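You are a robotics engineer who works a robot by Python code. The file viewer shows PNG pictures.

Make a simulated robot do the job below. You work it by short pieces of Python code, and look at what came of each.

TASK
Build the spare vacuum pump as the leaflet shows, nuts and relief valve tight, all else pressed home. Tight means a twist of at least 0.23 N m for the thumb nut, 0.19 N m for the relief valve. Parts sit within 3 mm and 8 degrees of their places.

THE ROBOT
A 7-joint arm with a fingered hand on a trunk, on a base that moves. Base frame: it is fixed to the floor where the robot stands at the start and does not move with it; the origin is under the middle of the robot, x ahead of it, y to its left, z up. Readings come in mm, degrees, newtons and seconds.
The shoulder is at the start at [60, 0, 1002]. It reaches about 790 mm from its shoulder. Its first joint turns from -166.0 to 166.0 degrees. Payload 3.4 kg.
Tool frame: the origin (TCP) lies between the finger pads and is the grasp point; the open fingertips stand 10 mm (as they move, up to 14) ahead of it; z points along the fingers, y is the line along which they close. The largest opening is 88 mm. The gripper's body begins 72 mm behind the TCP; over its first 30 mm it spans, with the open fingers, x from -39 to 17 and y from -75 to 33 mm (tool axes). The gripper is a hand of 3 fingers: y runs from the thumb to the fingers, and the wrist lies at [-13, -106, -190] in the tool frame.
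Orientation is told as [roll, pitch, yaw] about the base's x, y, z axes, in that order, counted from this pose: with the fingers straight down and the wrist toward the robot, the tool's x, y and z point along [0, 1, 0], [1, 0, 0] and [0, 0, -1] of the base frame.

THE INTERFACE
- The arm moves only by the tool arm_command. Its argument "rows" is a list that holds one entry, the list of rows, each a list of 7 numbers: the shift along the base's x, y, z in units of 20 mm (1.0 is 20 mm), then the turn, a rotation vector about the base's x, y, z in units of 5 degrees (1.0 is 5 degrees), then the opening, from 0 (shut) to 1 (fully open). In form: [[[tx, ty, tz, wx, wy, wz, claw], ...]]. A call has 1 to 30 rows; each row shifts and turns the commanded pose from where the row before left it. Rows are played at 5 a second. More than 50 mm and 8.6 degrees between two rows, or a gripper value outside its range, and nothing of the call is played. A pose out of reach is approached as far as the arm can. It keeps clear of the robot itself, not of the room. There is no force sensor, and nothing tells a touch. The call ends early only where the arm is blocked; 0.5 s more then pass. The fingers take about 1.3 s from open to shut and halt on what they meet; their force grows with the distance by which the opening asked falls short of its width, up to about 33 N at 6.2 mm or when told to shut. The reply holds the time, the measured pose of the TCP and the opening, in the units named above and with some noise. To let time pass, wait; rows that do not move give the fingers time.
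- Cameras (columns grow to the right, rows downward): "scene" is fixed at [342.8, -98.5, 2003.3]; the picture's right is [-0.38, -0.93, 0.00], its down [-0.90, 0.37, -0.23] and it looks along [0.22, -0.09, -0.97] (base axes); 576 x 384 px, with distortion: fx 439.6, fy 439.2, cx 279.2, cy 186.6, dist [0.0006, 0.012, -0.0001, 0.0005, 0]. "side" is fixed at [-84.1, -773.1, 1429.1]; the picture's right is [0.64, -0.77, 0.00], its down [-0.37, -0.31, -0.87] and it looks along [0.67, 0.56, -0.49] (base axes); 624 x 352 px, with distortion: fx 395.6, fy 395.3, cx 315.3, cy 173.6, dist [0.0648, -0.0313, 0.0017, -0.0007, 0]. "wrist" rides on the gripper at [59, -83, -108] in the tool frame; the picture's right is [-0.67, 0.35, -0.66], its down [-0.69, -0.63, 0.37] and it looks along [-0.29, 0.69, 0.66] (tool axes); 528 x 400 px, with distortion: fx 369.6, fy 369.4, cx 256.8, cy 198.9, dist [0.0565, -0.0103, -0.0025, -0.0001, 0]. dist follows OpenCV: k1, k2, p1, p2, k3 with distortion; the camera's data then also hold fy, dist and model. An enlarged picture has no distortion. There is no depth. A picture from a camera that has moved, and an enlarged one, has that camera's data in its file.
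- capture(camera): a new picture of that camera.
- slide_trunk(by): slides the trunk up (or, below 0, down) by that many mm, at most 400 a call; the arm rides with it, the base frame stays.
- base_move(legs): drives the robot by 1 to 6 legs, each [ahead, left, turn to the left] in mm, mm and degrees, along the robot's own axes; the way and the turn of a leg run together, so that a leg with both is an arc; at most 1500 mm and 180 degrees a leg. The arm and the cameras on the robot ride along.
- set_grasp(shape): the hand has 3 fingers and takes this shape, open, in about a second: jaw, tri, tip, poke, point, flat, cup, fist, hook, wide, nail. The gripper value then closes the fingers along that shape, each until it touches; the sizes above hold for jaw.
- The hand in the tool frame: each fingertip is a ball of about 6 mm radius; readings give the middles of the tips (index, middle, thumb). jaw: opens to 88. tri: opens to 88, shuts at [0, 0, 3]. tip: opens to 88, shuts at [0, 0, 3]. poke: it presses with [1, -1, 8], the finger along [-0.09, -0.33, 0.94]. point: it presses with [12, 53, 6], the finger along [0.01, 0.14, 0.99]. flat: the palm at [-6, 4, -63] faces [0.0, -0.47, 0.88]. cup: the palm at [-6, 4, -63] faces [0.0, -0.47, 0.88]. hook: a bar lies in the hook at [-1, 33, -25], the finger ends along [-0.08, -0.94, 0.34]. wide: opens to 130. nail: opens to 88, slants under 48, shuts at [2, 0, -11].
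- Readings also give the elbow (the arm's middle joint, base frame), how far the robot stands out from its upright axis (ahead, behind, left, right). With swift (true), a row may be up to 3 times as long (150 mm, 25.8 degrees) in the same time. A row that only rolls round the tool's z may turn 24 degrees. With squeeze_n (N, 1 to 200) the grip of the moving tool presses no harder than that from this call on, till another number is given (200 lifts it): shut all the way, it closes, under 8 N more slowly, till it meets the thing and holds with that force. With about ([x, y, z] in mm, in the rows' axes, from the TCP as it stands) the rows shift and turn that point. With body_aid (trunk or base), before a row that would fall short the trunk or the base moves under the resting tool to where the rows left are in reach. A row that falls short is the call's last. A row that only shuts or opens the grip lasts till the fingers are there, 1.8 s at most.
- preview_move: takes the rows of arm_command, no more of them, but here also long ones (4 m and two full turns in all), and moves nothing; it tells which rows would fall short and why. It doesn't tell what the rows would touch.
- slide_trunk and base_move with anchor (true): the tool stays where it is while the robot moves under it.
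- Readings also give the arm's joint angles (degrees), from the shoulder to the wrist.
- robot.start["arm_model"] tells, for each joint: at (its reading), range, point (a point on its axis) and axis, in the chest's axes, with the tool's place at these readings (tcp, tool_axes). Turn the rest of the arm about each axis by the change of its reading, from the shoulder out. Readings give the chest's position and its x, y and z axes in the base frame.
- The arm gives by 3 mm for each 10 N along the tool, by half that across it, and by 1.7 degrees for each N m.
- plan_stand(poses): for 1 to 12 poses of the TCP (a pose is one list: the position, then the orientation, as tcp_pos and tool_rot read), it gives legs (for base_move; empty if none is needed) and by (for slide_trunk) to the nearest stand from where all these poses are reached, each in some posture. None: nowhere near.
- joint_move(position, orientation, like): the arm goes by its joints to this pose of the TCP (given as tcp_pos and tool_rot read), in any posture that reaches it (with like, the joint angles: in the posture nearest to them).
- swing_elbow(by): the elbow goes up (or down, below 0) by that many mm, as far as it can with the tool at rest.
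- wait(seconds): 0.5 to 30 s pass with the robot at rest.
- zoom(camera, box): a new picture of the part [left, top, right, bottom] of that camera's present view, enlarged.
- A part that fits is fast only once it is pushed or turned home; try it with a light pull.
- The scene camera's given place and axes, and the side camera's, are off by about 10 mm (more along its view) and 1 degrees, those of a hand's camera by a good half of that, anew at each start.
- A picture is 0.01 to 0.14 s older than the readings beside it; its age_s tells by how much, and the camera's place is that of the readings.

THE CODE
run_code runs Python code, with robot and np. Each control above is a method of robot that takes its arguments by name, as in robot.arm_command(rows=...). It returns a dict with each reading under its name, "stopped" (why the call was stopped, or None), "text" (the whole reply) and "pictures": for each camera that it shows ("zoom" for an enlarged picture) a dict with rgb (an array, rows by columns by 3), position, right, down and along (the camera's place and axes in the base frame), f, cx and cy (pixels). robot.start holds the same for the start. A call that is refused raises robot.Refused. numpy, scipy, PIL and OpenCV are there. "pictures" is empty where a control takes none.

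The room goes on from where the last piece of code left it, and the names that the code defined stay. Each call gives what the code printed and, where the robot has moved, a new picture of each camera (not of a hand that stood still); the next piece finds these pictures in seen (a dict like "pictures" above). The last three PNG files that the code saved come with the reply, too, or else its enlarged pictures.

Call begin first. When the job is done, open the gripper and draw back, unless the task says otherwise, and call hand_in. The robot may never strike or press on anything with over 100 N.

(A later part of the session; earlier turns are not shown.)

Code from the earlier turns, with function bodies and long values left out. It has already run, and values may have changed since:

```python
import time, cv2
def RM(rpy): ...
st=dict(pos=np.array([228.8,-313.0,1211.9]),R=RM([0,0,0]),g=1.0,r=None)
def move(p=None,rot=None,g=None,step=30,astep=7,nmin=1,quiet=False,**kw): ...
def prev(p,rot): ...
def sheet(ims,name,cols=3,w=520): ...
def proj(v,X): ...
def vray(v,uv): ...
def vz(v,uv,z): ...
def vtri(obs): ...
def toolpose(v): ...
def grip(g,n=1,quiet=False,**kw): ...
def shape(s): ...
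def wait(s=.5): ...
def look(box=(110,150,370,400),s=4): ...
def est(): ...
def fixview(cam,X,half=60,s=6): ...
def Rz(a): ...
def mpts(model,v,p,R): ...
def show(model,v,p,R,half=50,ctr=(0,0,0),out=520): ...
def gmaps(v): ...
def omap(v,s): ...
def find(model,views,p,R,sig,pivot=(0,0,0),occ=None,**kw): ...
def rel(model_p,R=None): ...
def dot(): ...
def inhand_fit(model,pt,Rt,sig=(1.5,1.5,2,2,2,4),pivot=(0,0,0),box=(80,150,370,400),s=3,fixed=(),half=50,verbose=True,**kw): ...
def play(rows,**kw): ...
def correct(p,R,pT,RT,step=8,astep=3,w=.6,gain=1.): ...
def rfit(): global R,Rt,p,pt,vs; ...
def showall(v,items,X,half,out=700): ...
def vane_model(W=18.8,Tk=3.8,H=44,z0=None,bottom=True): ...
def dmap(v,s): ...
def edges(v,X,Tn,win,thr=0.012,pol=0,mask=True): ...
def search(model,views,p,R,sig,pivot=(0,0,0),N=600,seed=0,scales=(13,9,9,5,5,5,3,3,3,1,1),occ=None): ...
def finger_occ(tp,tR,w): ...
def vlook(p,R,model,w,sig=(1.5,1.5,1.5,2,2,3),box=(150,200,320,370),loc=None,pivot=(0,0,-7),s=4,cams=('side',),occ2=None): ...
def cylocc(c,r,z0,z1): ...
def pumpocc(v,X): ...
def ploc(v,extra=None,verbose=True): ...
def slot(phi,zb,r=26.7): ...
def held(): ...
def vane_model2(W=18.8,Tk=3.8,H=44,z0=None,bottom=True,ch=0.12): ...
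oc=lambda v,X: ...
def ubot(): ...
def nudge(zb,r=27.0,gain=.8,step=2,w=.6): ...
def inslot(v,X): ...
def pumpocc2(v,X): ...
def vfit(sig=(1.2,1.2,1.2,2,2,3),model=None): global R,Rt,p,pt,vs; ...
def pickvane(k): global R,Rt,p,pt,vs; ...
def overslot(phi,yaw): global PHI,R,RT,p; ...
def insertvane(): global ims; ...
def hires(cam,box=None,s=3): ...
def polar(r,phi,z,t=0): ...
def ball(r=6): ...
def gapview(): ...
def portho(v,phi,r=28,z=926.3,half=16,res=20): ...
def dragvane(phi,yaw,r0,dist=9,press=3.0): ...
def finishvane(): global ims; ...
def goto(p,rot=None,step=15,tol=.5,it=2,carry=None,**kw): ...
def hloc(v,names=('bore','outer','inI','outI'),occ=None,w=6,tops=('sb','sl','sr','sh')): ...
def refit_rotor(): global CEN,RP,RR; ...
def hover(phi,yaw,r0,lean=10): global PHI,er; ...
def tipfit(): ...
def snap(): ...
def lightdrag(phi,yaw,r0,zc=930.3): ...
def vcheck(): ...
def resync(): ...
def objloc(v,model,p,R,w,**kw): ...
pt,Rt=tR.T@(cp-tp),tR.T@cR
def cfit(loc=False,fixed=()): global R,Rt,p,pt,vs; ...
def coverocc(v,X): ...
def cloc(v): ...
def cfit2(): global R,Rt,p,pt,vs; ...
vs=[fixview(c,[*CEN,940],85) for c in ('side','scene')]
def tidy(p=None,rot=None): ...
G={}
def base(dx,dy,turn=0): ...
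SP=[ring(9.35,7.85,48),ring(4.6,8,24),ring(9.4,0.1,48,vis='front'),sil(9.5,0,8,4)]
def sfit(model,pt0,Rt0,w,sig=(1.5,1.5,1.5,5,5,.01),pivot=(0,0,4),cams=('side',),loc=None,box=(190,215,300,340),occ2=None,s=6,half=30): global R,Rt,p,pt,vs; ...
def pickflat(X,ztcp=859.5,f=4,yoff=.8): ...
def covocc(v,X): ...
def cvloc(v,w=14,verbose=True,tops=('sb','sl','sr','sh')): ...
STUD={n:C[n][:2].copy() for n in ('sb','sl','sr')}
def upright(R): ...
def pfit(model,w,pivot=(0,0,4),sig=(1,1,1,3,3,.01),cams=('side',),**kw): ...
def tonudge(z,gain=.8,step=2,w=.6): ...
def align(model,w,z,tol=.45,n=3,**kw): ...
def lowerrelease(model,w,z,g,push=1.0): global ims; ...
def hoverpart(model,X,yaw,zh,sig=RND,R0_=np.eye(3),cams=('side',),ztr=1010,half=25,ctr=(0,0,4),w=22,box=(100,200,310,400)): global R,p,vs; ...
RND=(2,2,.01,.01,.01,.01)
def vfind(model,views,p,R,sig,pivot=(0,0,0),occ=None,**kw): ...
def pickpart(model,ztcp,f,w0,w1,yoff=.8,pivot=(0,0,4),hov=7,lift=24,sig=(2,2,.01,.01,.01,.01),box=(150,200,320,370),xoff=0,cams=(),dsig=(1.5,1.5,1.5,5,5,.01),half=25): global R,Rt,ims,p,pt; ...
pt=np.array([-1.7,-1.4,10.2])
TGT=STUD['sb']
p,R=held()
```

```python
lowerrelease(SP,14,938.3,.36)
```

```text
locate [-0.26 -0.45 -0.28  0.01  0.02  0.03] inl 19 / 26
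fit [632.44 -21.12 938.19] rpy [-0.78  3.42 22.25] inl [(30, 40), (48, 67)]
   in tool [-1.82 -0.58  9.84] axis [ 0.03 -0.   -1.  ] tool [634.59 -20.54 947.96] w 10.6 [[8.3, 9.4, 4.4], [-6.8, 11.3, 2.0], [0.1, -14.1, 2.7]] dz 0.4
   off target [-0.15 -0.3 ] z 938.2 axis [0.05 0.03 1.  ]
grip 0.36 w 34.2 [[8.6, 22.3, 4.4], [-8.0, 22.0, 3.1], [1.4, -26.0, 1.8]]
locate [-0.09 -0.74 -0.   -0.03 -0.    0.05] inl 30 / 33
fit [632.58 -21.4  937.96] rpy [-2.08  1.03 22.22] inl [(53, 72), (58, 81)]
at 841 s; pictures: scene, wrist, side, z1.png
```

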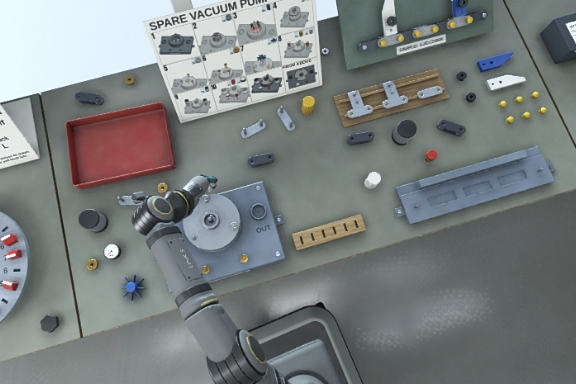

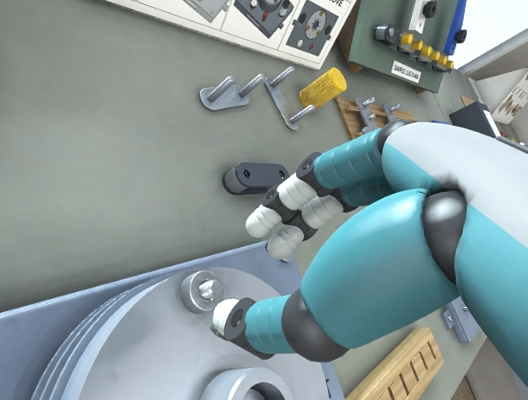

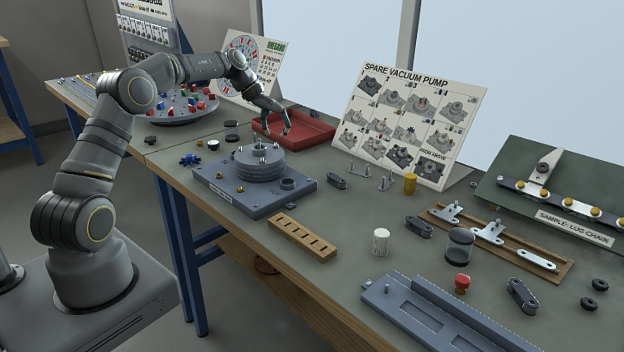

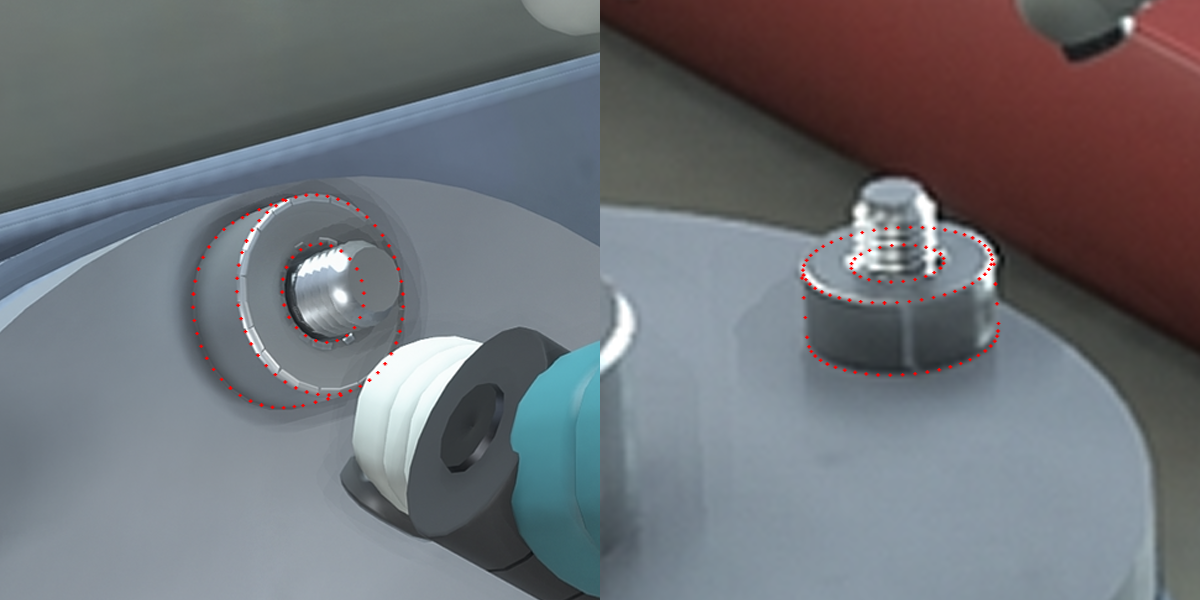

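```python
tidy()
import inspect
a=fixview('scene',[942,-494,855],130); b=fixview('side',[942,-494,855],150)
sheet([a['rgb'],b['rgb']],'z1.png',2,750)
```

```text
t 845.2 pos [ 591.9  -86.8 1150.3] rot [-0.1, -0.1, -0.1] err [ 0.01  0.6  -0.37] [-0.01  0.04  0.05] w 31.1 J [0, 15, -7, 64, 6, 65, -8] stop None
at 845 s; pictures: scene, wrist, side, z1.png
```

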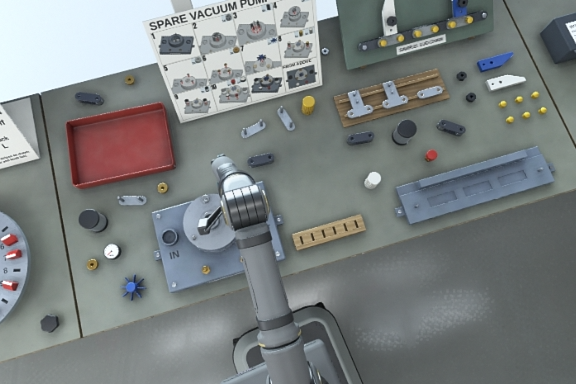

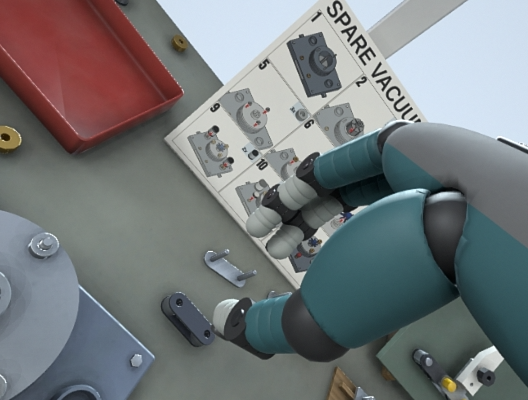

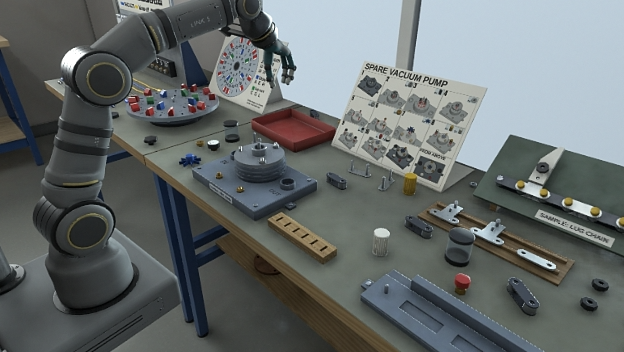

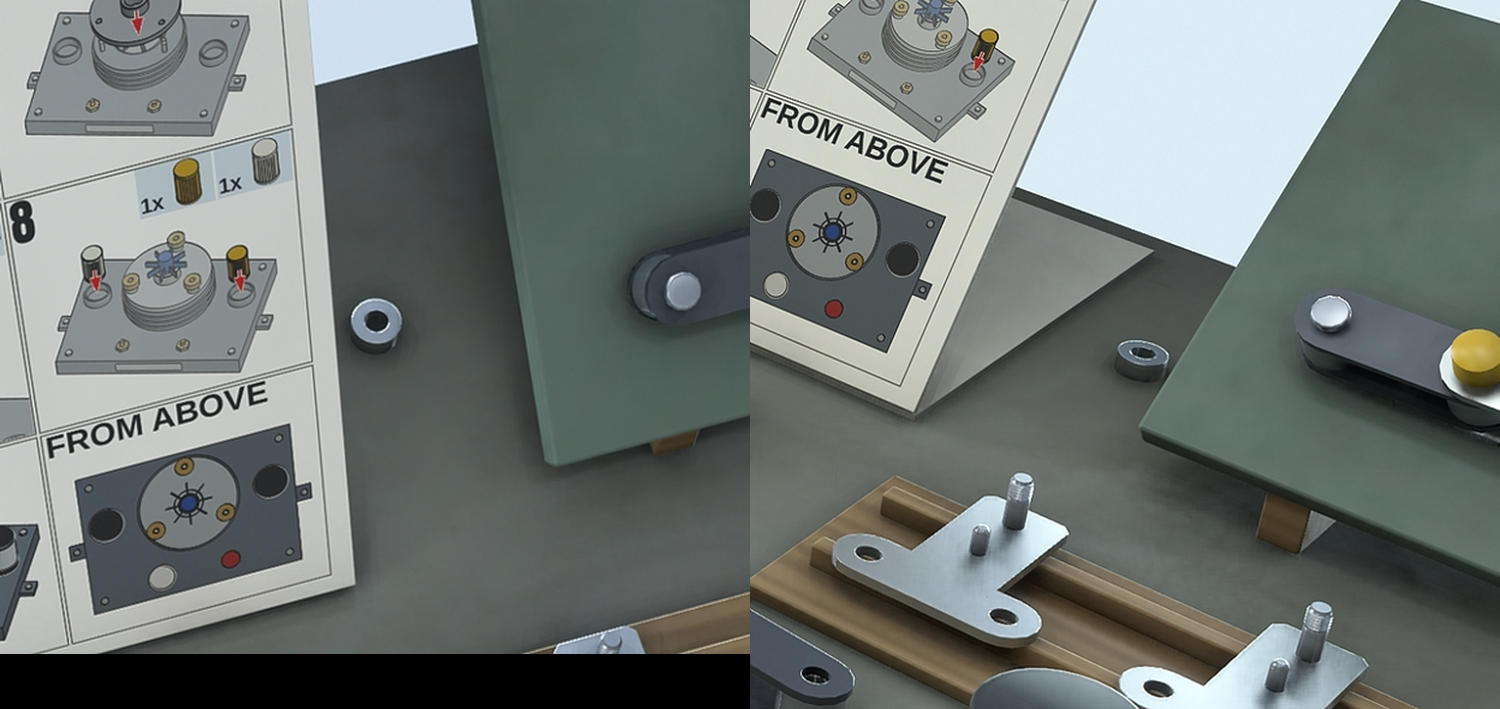

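```python
sa=a['rgb'].shape[1]/750; sb_=b['rgb'].shape[1]/750
A_=lambda u,w:(a,(u*sa,w*sa)); B_=lambda u,w:(b,((u-750)*sb_,w*sb_))
print('leaflet corner',vtri([A_(355,584),B_(917,414)]))
print('board corner',vtri([A_(556,463),B_(1141,427)]))
print('spacer',vtri([A_(376,321),B_(1142,353)]), vz(*A_(376,321),858.2), vz(*B_(1142,353),858.2))
def pl(p1,p2):
    o,d1=vray(*p1); o,d2=vray(*p2); n=np.cross(d1,d2); n/=np.linalg.norm(n); return n,n@o
def lin(pa,pb,zs):
    for z in zs:
        X=np.linalg.solve(np.array([pa[0],pb[0],[0,0,1]]),[pa[1],pb[1],z]); print('   ',X)
print('leaflet edge'); lin(pl(A_(355,584),A_(308,0)),pl(B_(917,414),B_(1092,0)),[855,900,950,1000,1100])
print('board edge'); lin(pl(A_(545,460),A_(471,0)),pl(B_(1141,427),B_(1405,0)),[870,900,950,1000,1100])
print('leaflet foot back',vz(*B_(1153,251),850.2))
print('bench back',vz(*A_(400,65),850.2))
print('wood jig',vz(*B_(895,477),860),vz(*B_(1020,478),895), 'yellow',G)
print(robot.start['arm_model'])
```

```text
leaflet corner (array([ 847.56, -444.46,  853.67]), [0.42, 0.42])
board corner (array([ 852.85, -524.65,  878.21]), [0.17, 0.17])
spacer (array([ 942.83, -494.68,  857.07]), [0.13, 0.13]) [ 942.33 -494.4   858.2 ] [ 940.63 -495.16  858.2 ]
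leaflet edge
    [ 849.25 -444.62  855.  ]
    [ 873.98 -447.01  900.  ]
    [ 901.46 -449.67  950.  ]
    [ 928.94 -452.32 1000.  ]
    [ 983.9  -457.64 1100.  ]
board edge
    [ 851.76 -522.42  870.  ]
    [ 890.29 -526.52  900.  ]
    [ 954.5  -533.35  950.  ]
    [1018.71 -540.19 1000.  ]
    [1147.14 -553.86 1100.  ]
leaflet foot back [1041.53 -462.78  850.2 ]
bench back [1045.35 -551.33  850.2 ]
wood jig [ 791.77 -460.83  860.  ] [ 765.05 -512.96  895.  ] yellow {'sp1': array([ 703.33, -272.41,  858.  ]), 'sp2': array([ 505.57, -690.34,  858.  ]), 'sp3': array([ 942.74, -494.31,  858.  ]), 'nut1': array([729.76,  80.05, 862.  ]), 'nut2': array([604.47, 315.48, 862.  ]), 'nut3': array([1069.13,   65.82,  862.  ]), 'fan': array([507.56, 233.86, 875.  ]), 'gauge': array([614.67, 256.32, 875.  ]), 'valve': array([ 529.31, -624.07,  885.  ]), 'white': array([ 527.83, -443.56,  905.  ]), 'yellow': array([ 792.77, -373.13,  905.  ]), 'bowl1': array([700.87, 267.83, 920.  ]), 'bowl2': array([ 617.14, -578.65,  920.  ])}
{'at': [54.74, 4.68, -26.85, 65.01, 39.5, 101.12, -70.09], 'range': [[-164.0, 164.0], [-84.0, 118.0], [-147.0, 147.0], [2.0, 147.0], [-164.0, 164.0], [-115.0, 115.0], [-172.0, 172.0]], 'point': [[60.7, -0.1, -153.2], [60.8, -0.1, 0.3], [64.5, -5.3, 78.2], [78.2, -51.2, 257.3], [92.6, -130.7, 324.6], [124.5, -325.6, 399.6], [166.6, -325.6, 343.6]], 'axis': [[-0.0008, 0.0001, -1.0], [0.8166, 0.5772, -0.0006], [0.0479, -0.0667, 0.9966], [0.9884, 0.1474, -0.0376], [0.1511, -0.9226, 0.355], [0.7514, 0.3405, 0.5651], [0.6011, 0.0, -0.7992]], 'slides': [False, False, False, False, False, False, False], 'tcp': [230.2, -312.9, 209.7], 'tool_axes': [[0.0, 1.0, 0.0], [1.0, 0.0, -0.0009], [-0.0009, 0.0, -1.0]]}
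at 845 s; pictures: none, as the robot has not moved
```

```python
base(0,-400)
base(105,0)
shape('point'); wait(); print(st['r']['text'])
move([640,-480,1060],[0,0,-6],step=25); wait()
v=fixview('side',st['pos']+[-20,0,60],150); v2=fixview('scene',[330,-460,840],300,3)
sheet([v,v2],'z1.png',2,750)
```

```text
chest [31.1, -463.8, 1001.1] [31.3, -461.3, 0.3] tcp [ 592.51 -489.25 1150.56]
chest [133.0, -463.6, 1002.1] [135.0, -462.4, 0.4] tcp [ 695.79 -488.05 1150.97]
point 0.0 [[11.4, 56.0, -2.0], [-7.2, -7.1, -43.1], [15.4, 28.2, -22.9]]
time: 852.4
tcp_pos: [696.1, -488.8, 1150.7]
tool_rot: [-0.1, -0.1, 0.3]
grip_width: 80.4
shape: point
fingertips: [[11.3, 52.4, -1.0], [-8.2, -5.9, -48.5], [14.5, 25.9, -22.3]]
joint angles: [0.4, 14.9, -7.1, 63.6, 6.4, 64.7, -7.4]
elbow: [293.3, -468.5, 1242.0]
trunk travel left (down, up): [-475.0, 115.0]
robot x, y, heading: [134.9, -462.4, 0.4]
stands out: [622.0, 258.0, 273.0, 273.0]
chest position: [133.0, -463.6, 1002.1]
chest axes: [[1.0, 0.0052, 0.0002], [-0.0052, 1.0, -0.0005], [-0.0002, 0.0005, 1.0]]
 t 854.0 pos [ 637.8 -478.9 1058.5] rot [0.0, -0.3, -5.9] err [-2.2  1.1 -1.5] [-0.03 -0.3   0.1 ] w 80.4 J [-3, -2, -6, 101, -3, 44, 4] stop None
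at 855 s; pictures: scene, wrist, side, z1.png
```

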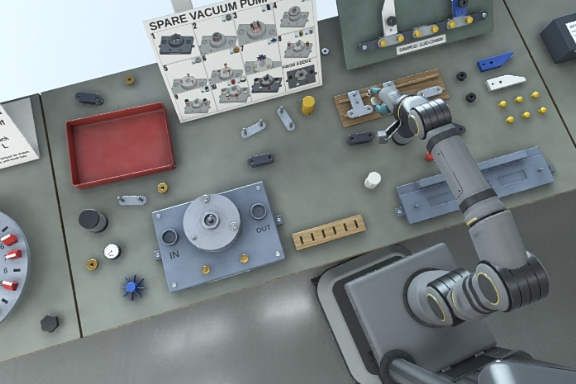

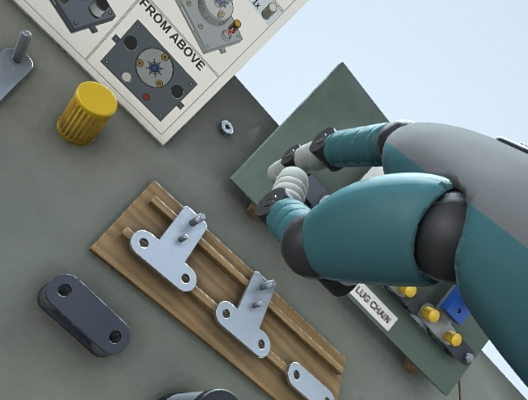

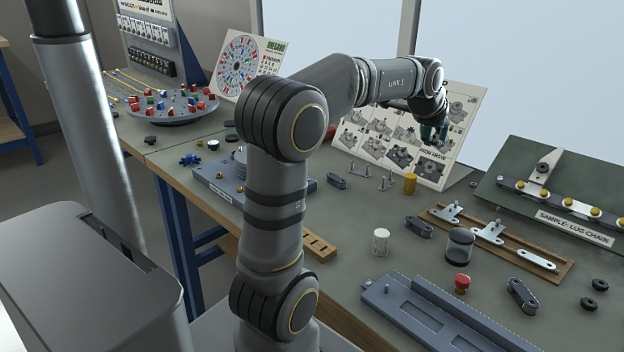

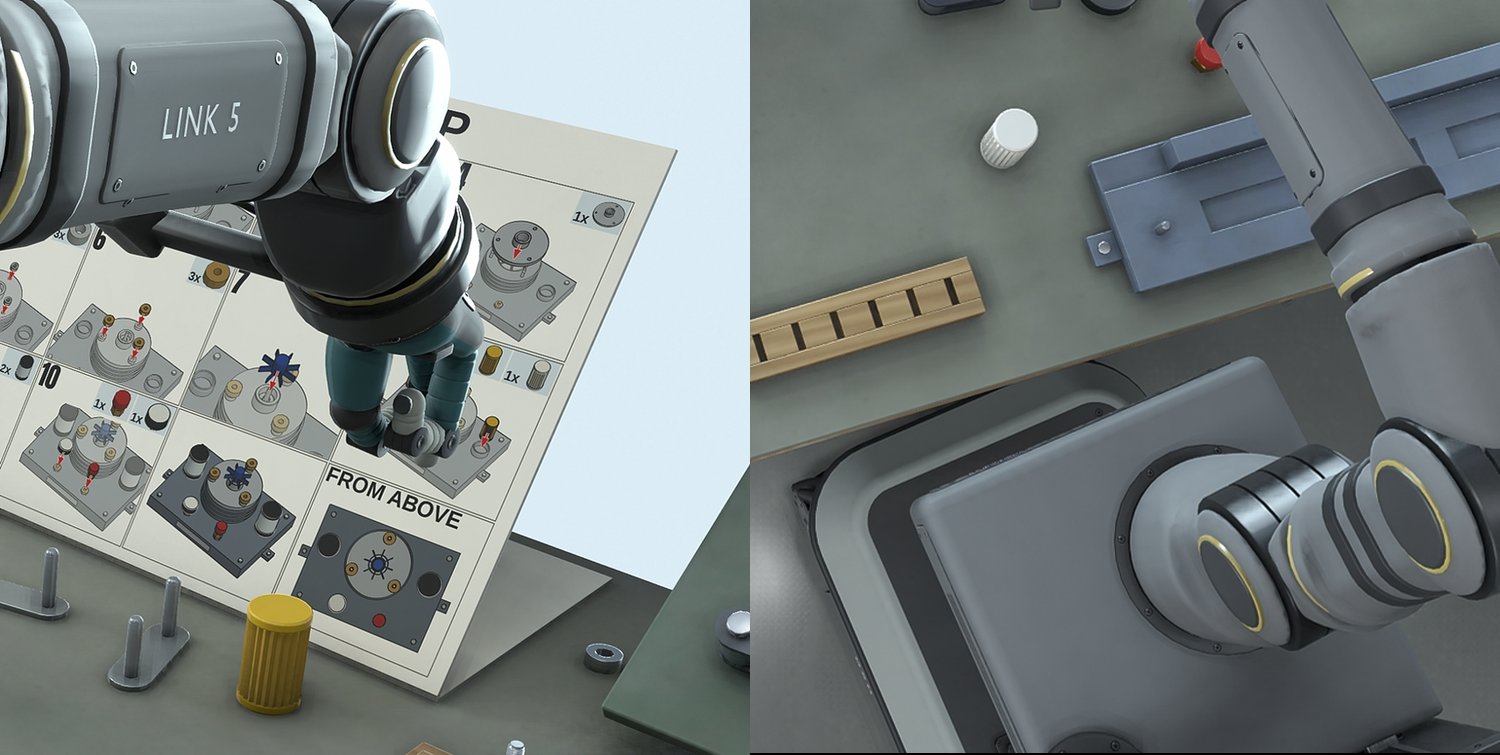

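```python
move([620,-640,1040],[0,0,-75],step=25); wait()
tp,tR=est()
v=fixview('side',tp+tR@[0,-20,-50],110)
im=v['rgb'].copy()
for yy in range(-100,61,20):
    for zz in range(-120,21,20):
        u=proj(v,tp+tR@[12,yy,zz]); cv2.circle(im,(int(u[0]),int(u[1])),3,(255,0,0) if (yy or zz) else (0,255,0),-1)
sheet([im],'z1.png',1,900); print(st['r']['fingertips'])
```

```text
t 857.1 pos [ 620.3 -639.6 1039.7] rot [-0.1, -0.2, -74.9] err [ 0.3  0.4 -0.3] [-0.22  0.04  0.1 ] w 80.4 J [2, 11, -11, 90, -34, 65, 73] stop None
[[11.3, 52.4, -1.0], [-8.2, -5.9, -48.5], [13.5, 25.2, -21.5]]
at 858 s; pictures: scene, wrist, side, z1.png
```

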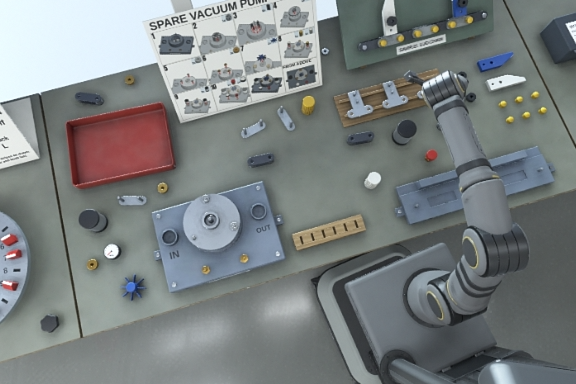

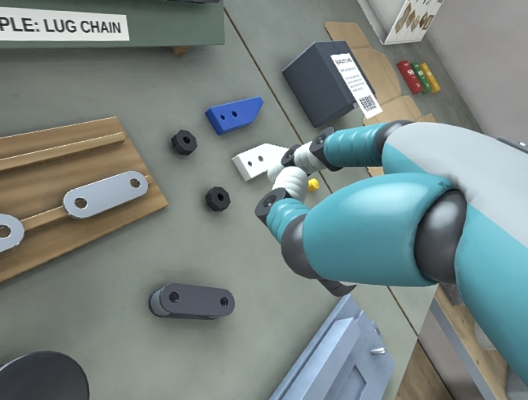

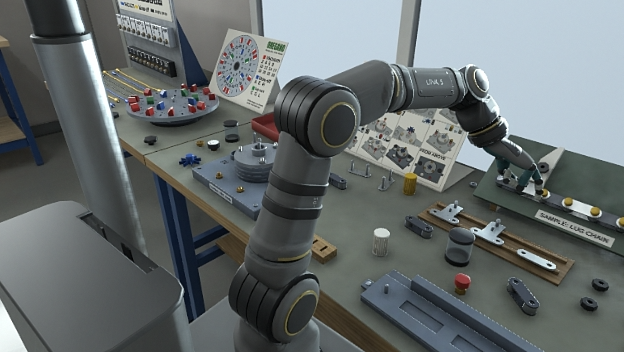

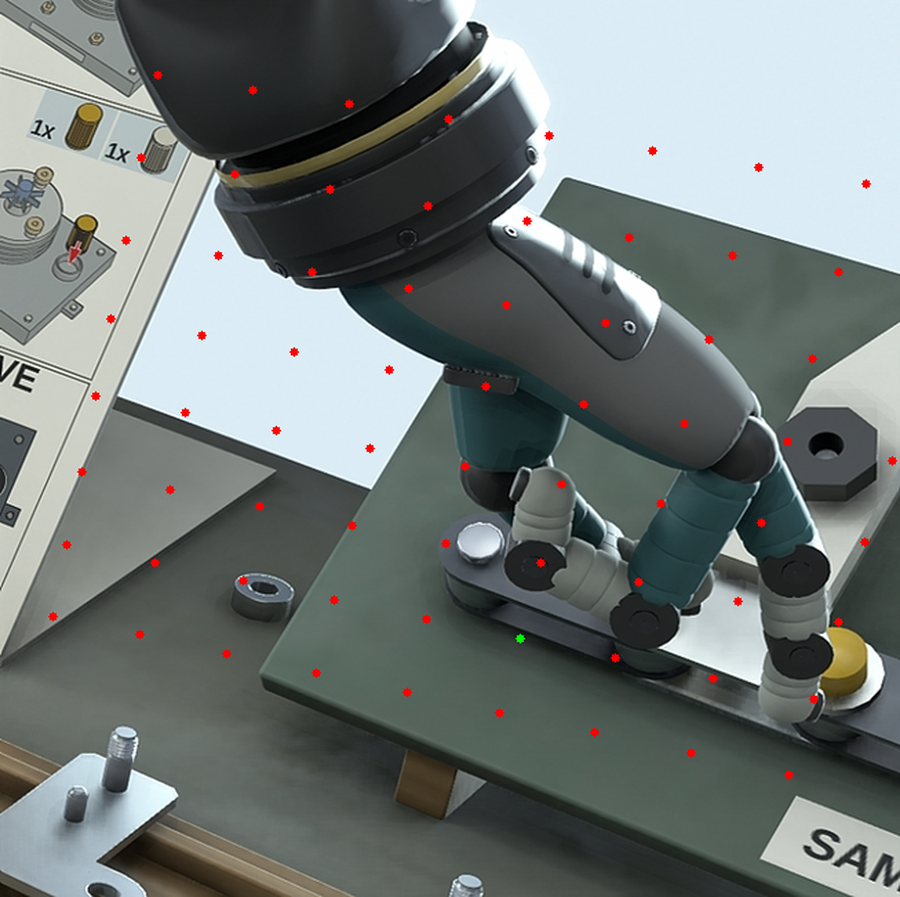

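```python
TIP=np.array([11.3,52.5,-1.0])
def tipmove(X,rot=None,**kw):
    R_=st['R'] if rot is None else RM(rot)
    return move(np.array(X,float)-R_@TIP,R_,**kw)
ROT=[-7,-10,-11]
tipmove([760,-480,1020],[0,0,-11],step=25)
print(prev(np.array([942.5,-494.6,860])-RM(ROT)@TIP,ROT))
tipmove([850,-485,950],ROT,step=20)
tipmove([915,-492,895],step=10); wait()
v=look((130,80,370,300),3); d=fixview('side',[915,-490,900],90); s_=fixview('scene',[915,-490,900],90)
tp,tR=toolpose(v)
p,R=vfind(SP,[v],[942.5,-494.6,850.2],np.eye(3),(2,2,.01,.01,.01,.01),(0,0,4),None)
sheet([show(SP,v,p,R,60,(0,0,4),500),d,s_],'z1.png',3,520); print('tip',tp+tR@TIP)
```

```text
t 860.1 pos [ 706.6 -479.2 1018.9] rot [-0.1, 0.0, -11.0] err [ 0.29  1.87 -0.1 ] [-0.1   0.02  0.  ] w 80.4 J [4, 14, 3, 89, -10, 40, 15] stop None
every row is in reach
fingertips at the last pose, as now bent (base frame): [[943.0, -494.0, 860.0], [874.0, -495.0, 898.0], [914.0, -484.0, 876.0]]
 t 861.8 pos [ 795.6 -485.3  941.3] rot [-6.9, -9.9, -10.7] err [-1.42  0.95  0.04] [0.12 0.08 0.32] w 80.4 J [-7, 33, -8, 80, -28, 24, 32] stop None
 t 864.2 pos [ 860.7 -493.9  886.1] rot [-6.9, -9.9, -10.6] err [-1.32 -0.65 -0.16] [0.12 0.08 0.42] w 80.4 J [-2, 54, -4, 56, -25, 27, 28] stop None
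fit [ 941.25 -492.92  850.2 ] rpy [ 0. -0.  0.] inl [(76, 99)]
tip [ 913.32 -492.32  893.94]
at 865 s; pictures: scene, wrist, side, z1.png
```

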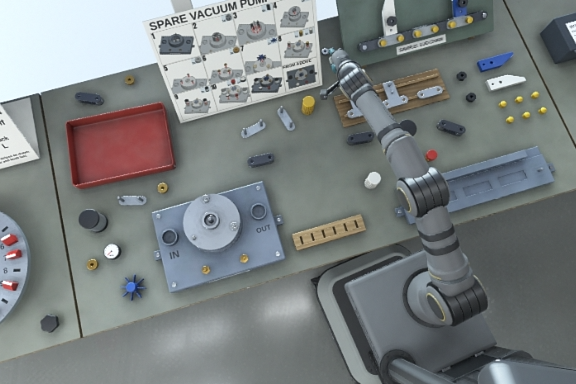

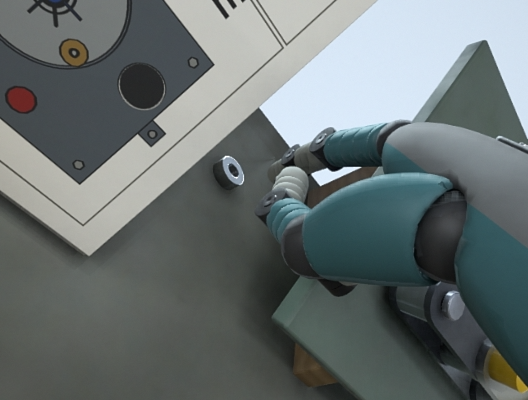

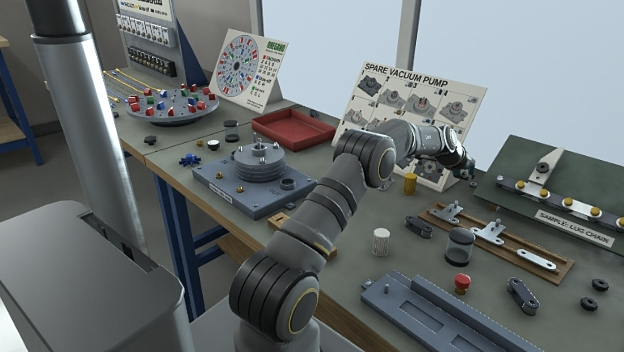

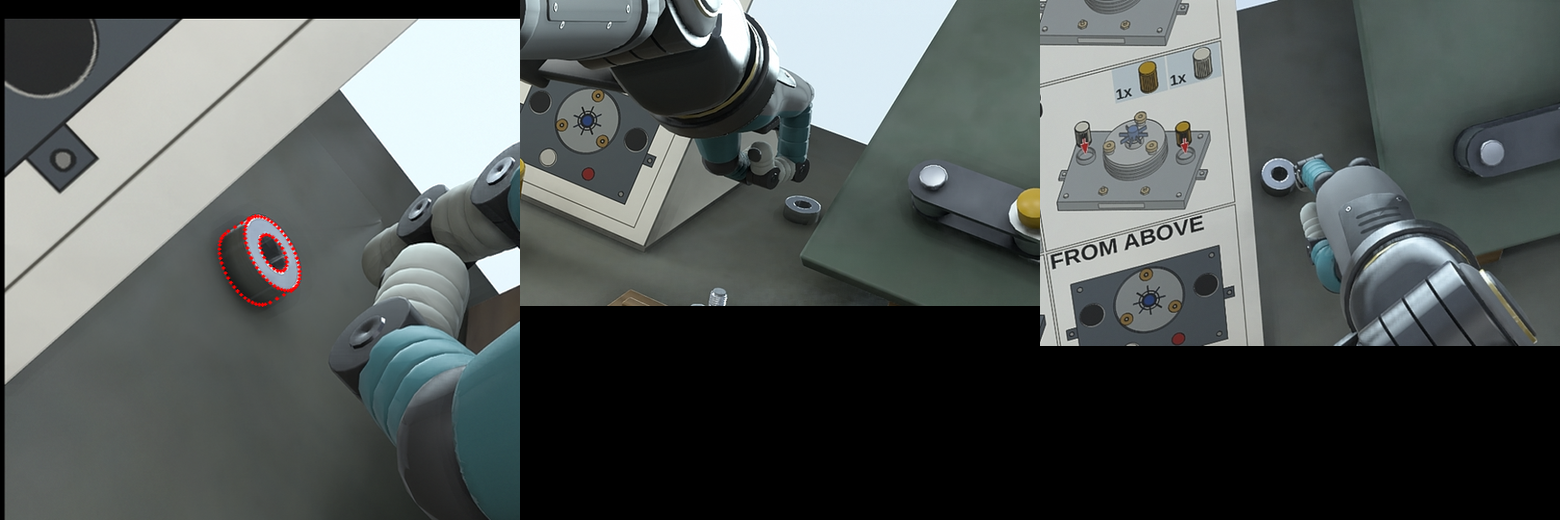

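```python
tipmove([943,-493,885],step=8); tipmove([943,-493,872],step=5); wait()
def tipview(model=SP,ctr=(0,0,4),half=30,z=850.2):
    global p,R,v,tp,tR
    v=look((200,100,350,230),5); tp,tR=toolpose(v); T=tp+tR@TIP
    occ=lambda v_,X:np.linalg.norm(proj(v_,X)-proj(v_,T),axis=-1)<np.linalg.norm(proj(v_,T+7*tR[:,0])-proj(v_,T))*1.3
    p,R=vfind(model,[v],[p[0],p[1],z],np.eye(3),(2,2,.01,.01,.01,.01),ctr,occ)
    vs=[v,fixview('side',p+ctr,half+10),fixview('scene',p+ctr,half+10)]
    ims=[]
    for k in vs:
        k=dict(k); k['rgb']=k['rgb'].copy(); u=proj(k,T); cv2.circle(k['rgb'],(int(u[0]),int(u[1])),3,(0,255,0),-1); ims.append(show(model,k,p,R,half,ctr,500))
    sheet(ims,'z1.png',3,500); print('tip',T,'part',p,'d',T-p,st['r']['fingertips'][0],'dz',(tp-st['pos']).round(1))
    return T
T=tipview()
```

```text
t 866.1 pos [ 889.  -492.2  875.7] rot [-7.1, -9.9, -11.0] err [-1.02  2.05 -0.56] [-0.08  0.12 -0.02] w 80.4 J [-1, 66, -2, 36, -23, 35, 24] stop None
 t 867.0 pos [ 888.8 -494.8  863.4] rot [-7.1, -9.9, -11.1] err [-1.22 -0.55  0.14] [-0.08  0.12 -0.12] w 80.4 J [-1, 67, -2, 37, -24, 33, 26] stop None
fit [ 940.96 -498.15  850.2 ] rpy [ 0. -0. -0.] inl [(22, 39)]
tip [ 941.46 -492.57  871.88] part [ 940.96 -498.15  850.2 ] d [ 0.5   5.58 21.67] [11.3, 52.4, -1.0] dz [-1.6  0.6 -0.1]
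at 868 s; pictures: scene, wrist, side, z1.png
```

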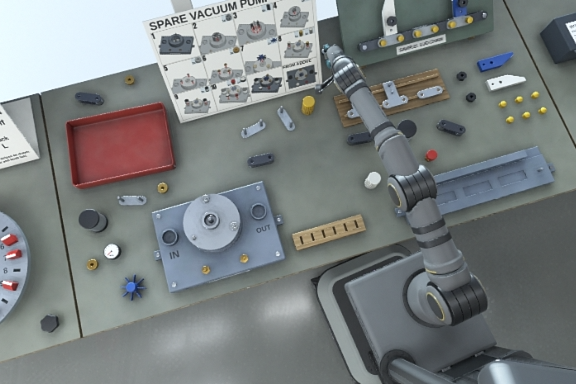

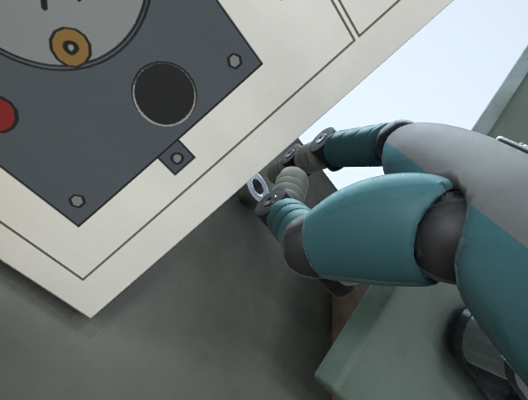

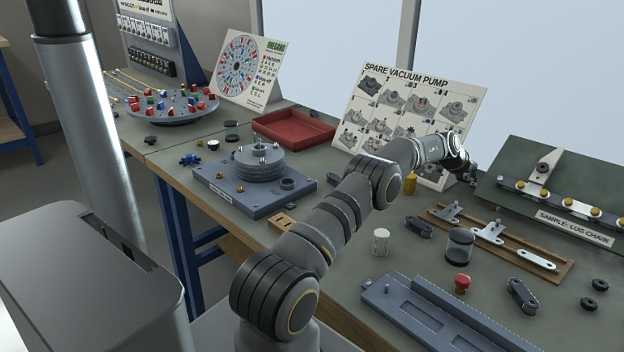

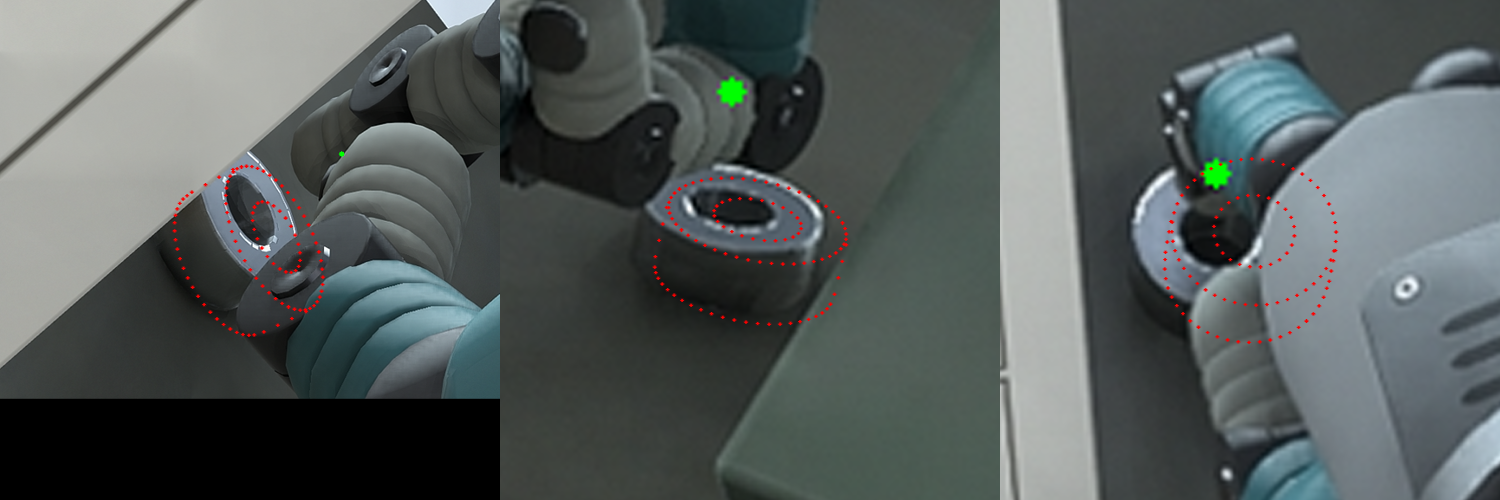

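```python
move(st['pos']+[0.5,-0.5,-9],step=3); wait(.6)
move(st['pos']+[0,0,-2.5],step=1.5); wait(.6)
tp,tR=est(); print('tip',tp+tR@TIP,tp-st['pos'],st['r']['fingertips'])
i0=fixview('scene',[935,-493,858],45); j0=look((200,100,350,230),4)
move(st['pos']+[-20,2,0],step=4); wait(.6)
tp,tR=est(); print('tip',tp+tR@TIP,tp-st['pos'],st['r']['fingertips'])
i1=fixview('scene',[935,-493,858],45); j1=look((200,100,350,230),4)
sheet([i0,j0,i1,j1],'z1.png',2,500)
```

```text
t 868.7 pos [ 889.8 -493.1  854.5] rot [-7.1, -10.0, -11.0] err [-0.72  1.65  0.24] [-0.1   0.02 -0.02] w 80.4 J [-1, 68, -3, 37, -24, 32, 26] stop None
 t 869.9 pos [ 890.8 -493.3  854.3] rot [-7.1, -10.1, -11.0] err [0.28 1.45 2.54] [-0.12 -0.08 -0.02] w 0.0 J [-1, 68, -3, 37, -24, 32, 26] stop None
tip [ 943.1  -492.61  862.69] [-0.35  0.99  1.89] [[11.9, 53.9, -0.4], [-8.2, -5.9, -48.5], [13.5, 25.2, -21.5]]
 t 872.4 pos [ 871.3 -492.   854.4] rot [-6.9, -10.4, -11.0] err [0.78 0.75 2.64] [ 0.02 -0.41  0.02] w 80.5 J [-3, 60, -6, 52, -25, 25, 31] stop None
tip [ 923.43 -491.26  863.19] [0.02 0.48 2.16] [[11.5, 52.6, 0.2], [-8.2, -5.9, -48.5], [13.5, 25.2, -21.5]]
at 873 s; pictures: scene, wrist, side, z1.png
```

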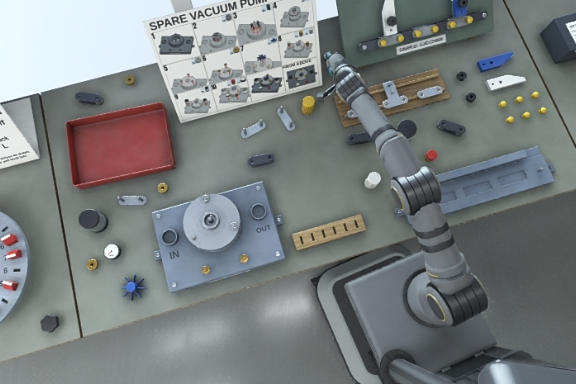

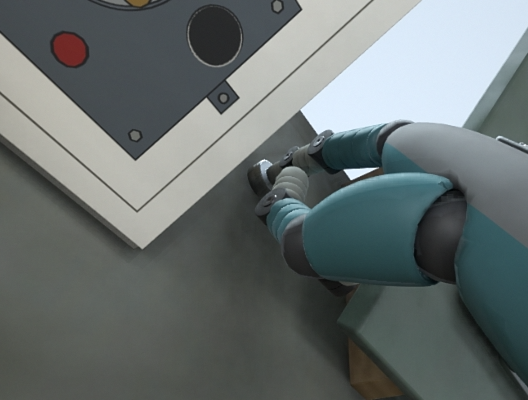

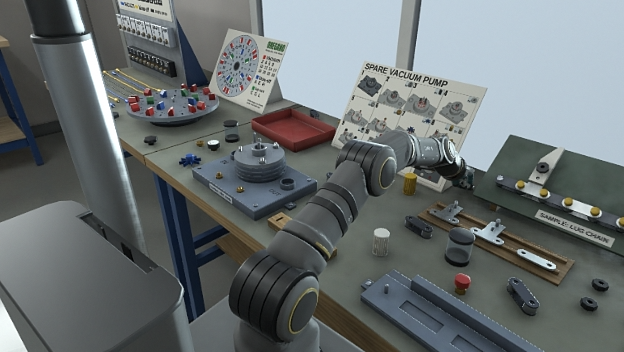

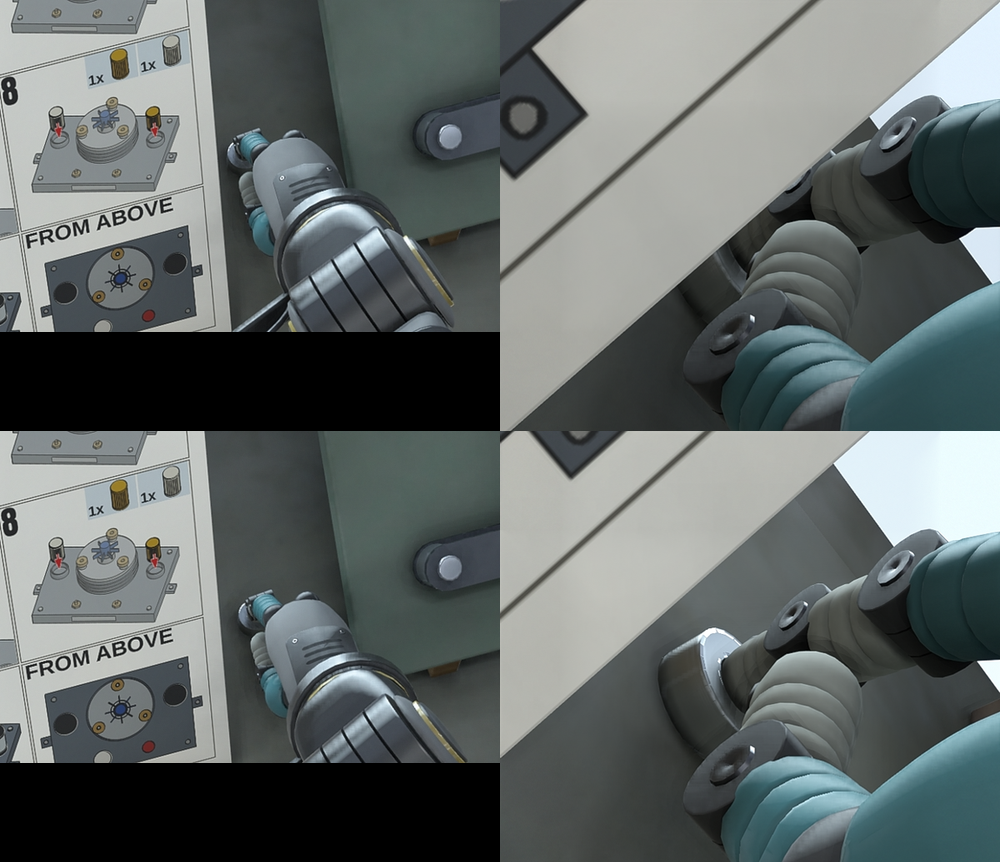

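```python
T0=st['pos']+st['R']@TIP; print(T0)
tipmove([890,-488,T0[2]],[-7,-6,-11],step=5)
tipmove([850,-485,T0[2]],[-7,-3,-11],step=5); wait(.5)
tp,tR=est(); print('tip',tp+tR@TIP,tp-st['pos'])
move(st['pos']+[0,0,12],step=3); tipmove([825,-483,905],step=10); tipmove([800,-483,960],[0,0,-6],step=15); wait()
v=look((100,100,350,330),3)
p,R=vfind(SP,[v],[849,-485,850.2],np.eye(3),(3,3,.01,.01,.01,.01),(0,0,4),None)
sheet([show(SP,v,p,R,50,(0,0,4),600)],'z1.png',1,600)
```

```text
[ 923.5 -491.5  860.5]
 t 875.2 pos [ 836.6 -489.9  857.1] rot [-6.9, -6.7, -11.1] err [ 0.06 -0.74  1.71] [-0.04 -0.71 -0.09] w 80.5 J [-4, 52, -6, 64, -25, 25, 30] stop None
 t 877.6 pos [ 796.8 -487.1  859.6] rot [-6.7, -3.7, -11.1] err [ 0.45 -0.98  1.46] [ 0.16 -0.74 -0.08] w 0.1 J [-5, 43, -7, 77, -25, 23, 31] stop None
tip [ 849.83 -485.85  862.34] [-0.14 -0.57  1.21]
 t 879.5 pos [ 795.4 -486.1  869.4] rot [-6.9, -3.2, -11.2] err [-0.95  0.02 -0.74] [ 0.06 -0.22 -0.19] w 80.6 J [-5, 42, -6, 76, -24, 25, 30] stop None
 t 881.1 pos [ 771. -485.  902.] rot [-6.9, -3.2, -11.2] err [-0.35 -0.88 -0.64] [ 0.06 -0.22 -0.19] w 80.6 J [-5, 34, -6, 84, -24, 26, 29] stop None
 t 882.7 pos [ 745.1 -488.   958.9] rot [-0.1, -0.2, -5.9] err [-1.51  0.75 -0.1 ] [-0.12 -0.19  0.1 ] w 80.6 J [10, 25, 8, 85, -9, 33, 8] stop None
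fit [ 844.93 -483.98  850.2 ] rpy [ 0.  0. -0.] inl [(54, 100)]
at 883 s; pictures: scene, wrist, side, z1.png
```

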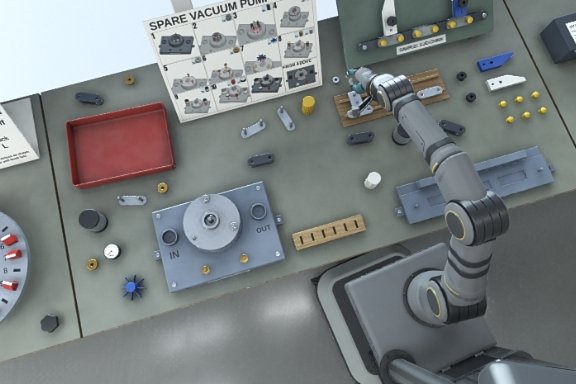

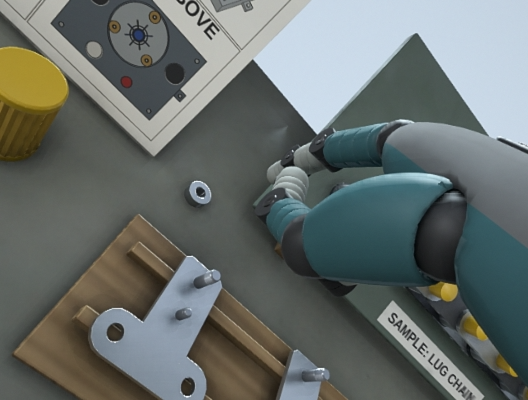

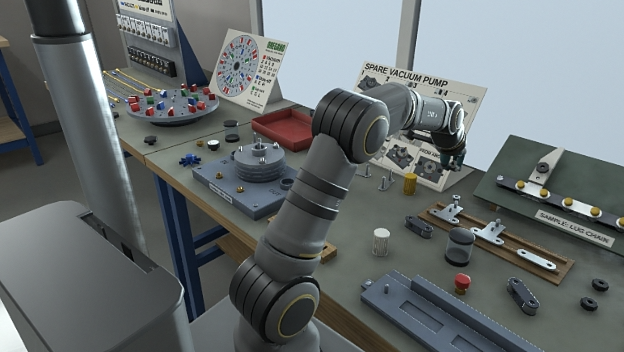

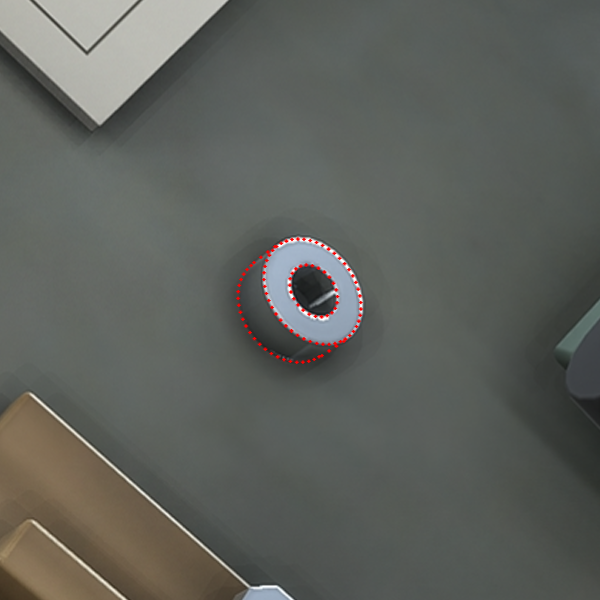

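```python
X=p.copy()
move([760,-484,985],step=20,quiet=True)
shape('tri'); grip(.38); wait(.5)
print(prev([*X[:2],859],[0,0,-6]))
hoverpart(SP,X,-6,886,ztr=950,cams=('scene',))
```

```text
tri 76.5 [[8.1, 48.9, 1.4], [-7.8, 41.0, 4.2], [1.9, -43.2, 2.8]]
grip 0.38 w 32.7 [[6.9, 22.0, 3.0], [-7.6, 21.3, 2.9], [0.5, -22.9, 1.7]]
every row is in reach
fingertips at the last pose, as now bent (base frame): [[867.0, -480.0, 856.0], [865.0, -493.0, 856.0], [821.0, -482.0, 856.0]]
 t 890.8 pos [ 844.3 -484.7  883.7] rot [-0.1, -0.1, -6.0] err [-0.63 -0.72 -2.3 ] [-0.11 -0.09 -0.  ] w 33.4 J [6, 56, 6, 49, -11, 38, 9] stop None
fit [ 844.05 -483.9   851.51] rpy [-0. -0. -0.] inl [(53, 72)]
at 891 s; pictures: scene, wrist, side, z1.png
```

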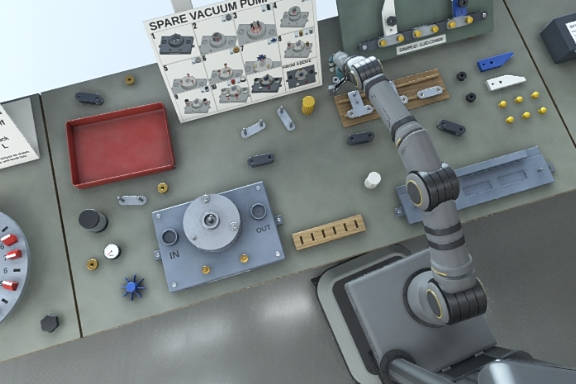

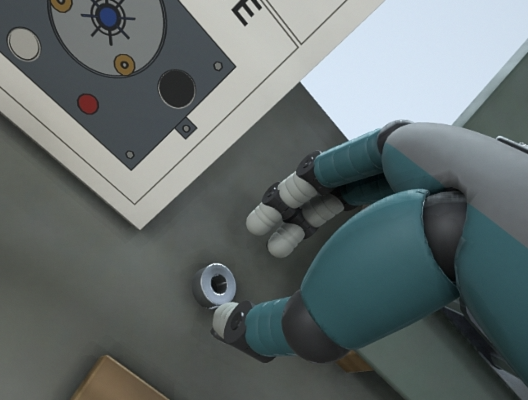

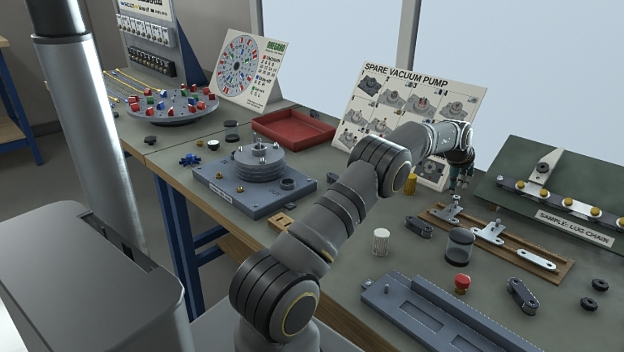

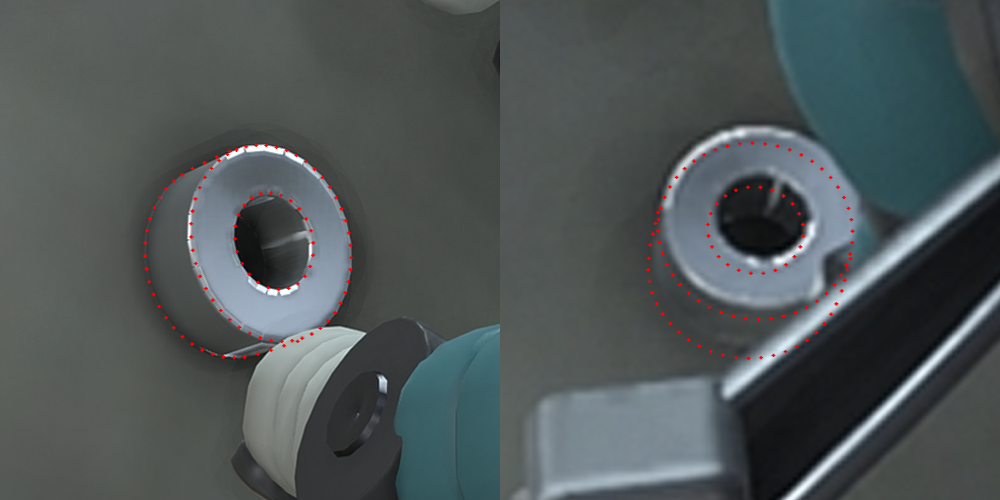

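```python
d_=list(hoverpart.__defaults__); d_[0]=RND; hoverpart.__defaults__=tuple(d_)
p,R=vfind(SP,[vs[0]],[844.8,-484.3,850.2],np.eye(3),RND,(0,0,4),finger_occ(*toolpose(vs[0]),22))
pickpart(SP,859.3,4,34,14)
```

```text
fit [ 844.76 -484.51  850.2 ] rpy [-0. -0. -0.] inl [(36, 67)]
goto [ 843.96 -484.42  866.3 ] at [ 843.91 -483.92  866.16] [-0.09 -0.18 -6.16] cmd [ 844.77 -484.9   866.53] w 33.4 J [6, 57, 6, 51, -11, 36, 9]
  centre [ 0.88 -0.12] z 850.2
  centre [ 0.89 -0.18] z 850.2
  centre [-0.14 -0.24] z 850.2
 t 897.6 pos [ 845.5 -486.3  860. ] rot [-0.1, -0.2, -6.1] err [-0.68 -1.17  0.92] [-0.12 -0.19 -0.1 ] w 33.3 J [6, 58, 6, 50, -11, 35, 9] stop None
grip 0 w 17.5 [[6.9, 13.1, 2.9], [-6.3, 13.3, 3.9], [0.4, -17.9, 3.7]]
fit [ 842.11 -483.78  872.85] rpy [0.55 2.59 0.  ] inl [(39, 52)]
   in tool [ 1.1  -2.71 10.01] axis [-0.01  0.05 -1.  ] tool [ 844.66 -485.14  882.87] w 6.5 [[8.0, 9.8, 4.4], [-6.5, 8.6, 4.6], [0.0, -14.8, 2.5]] dz -0.2
at 902 s; pictures: scene, wrist, side, z1.png
```

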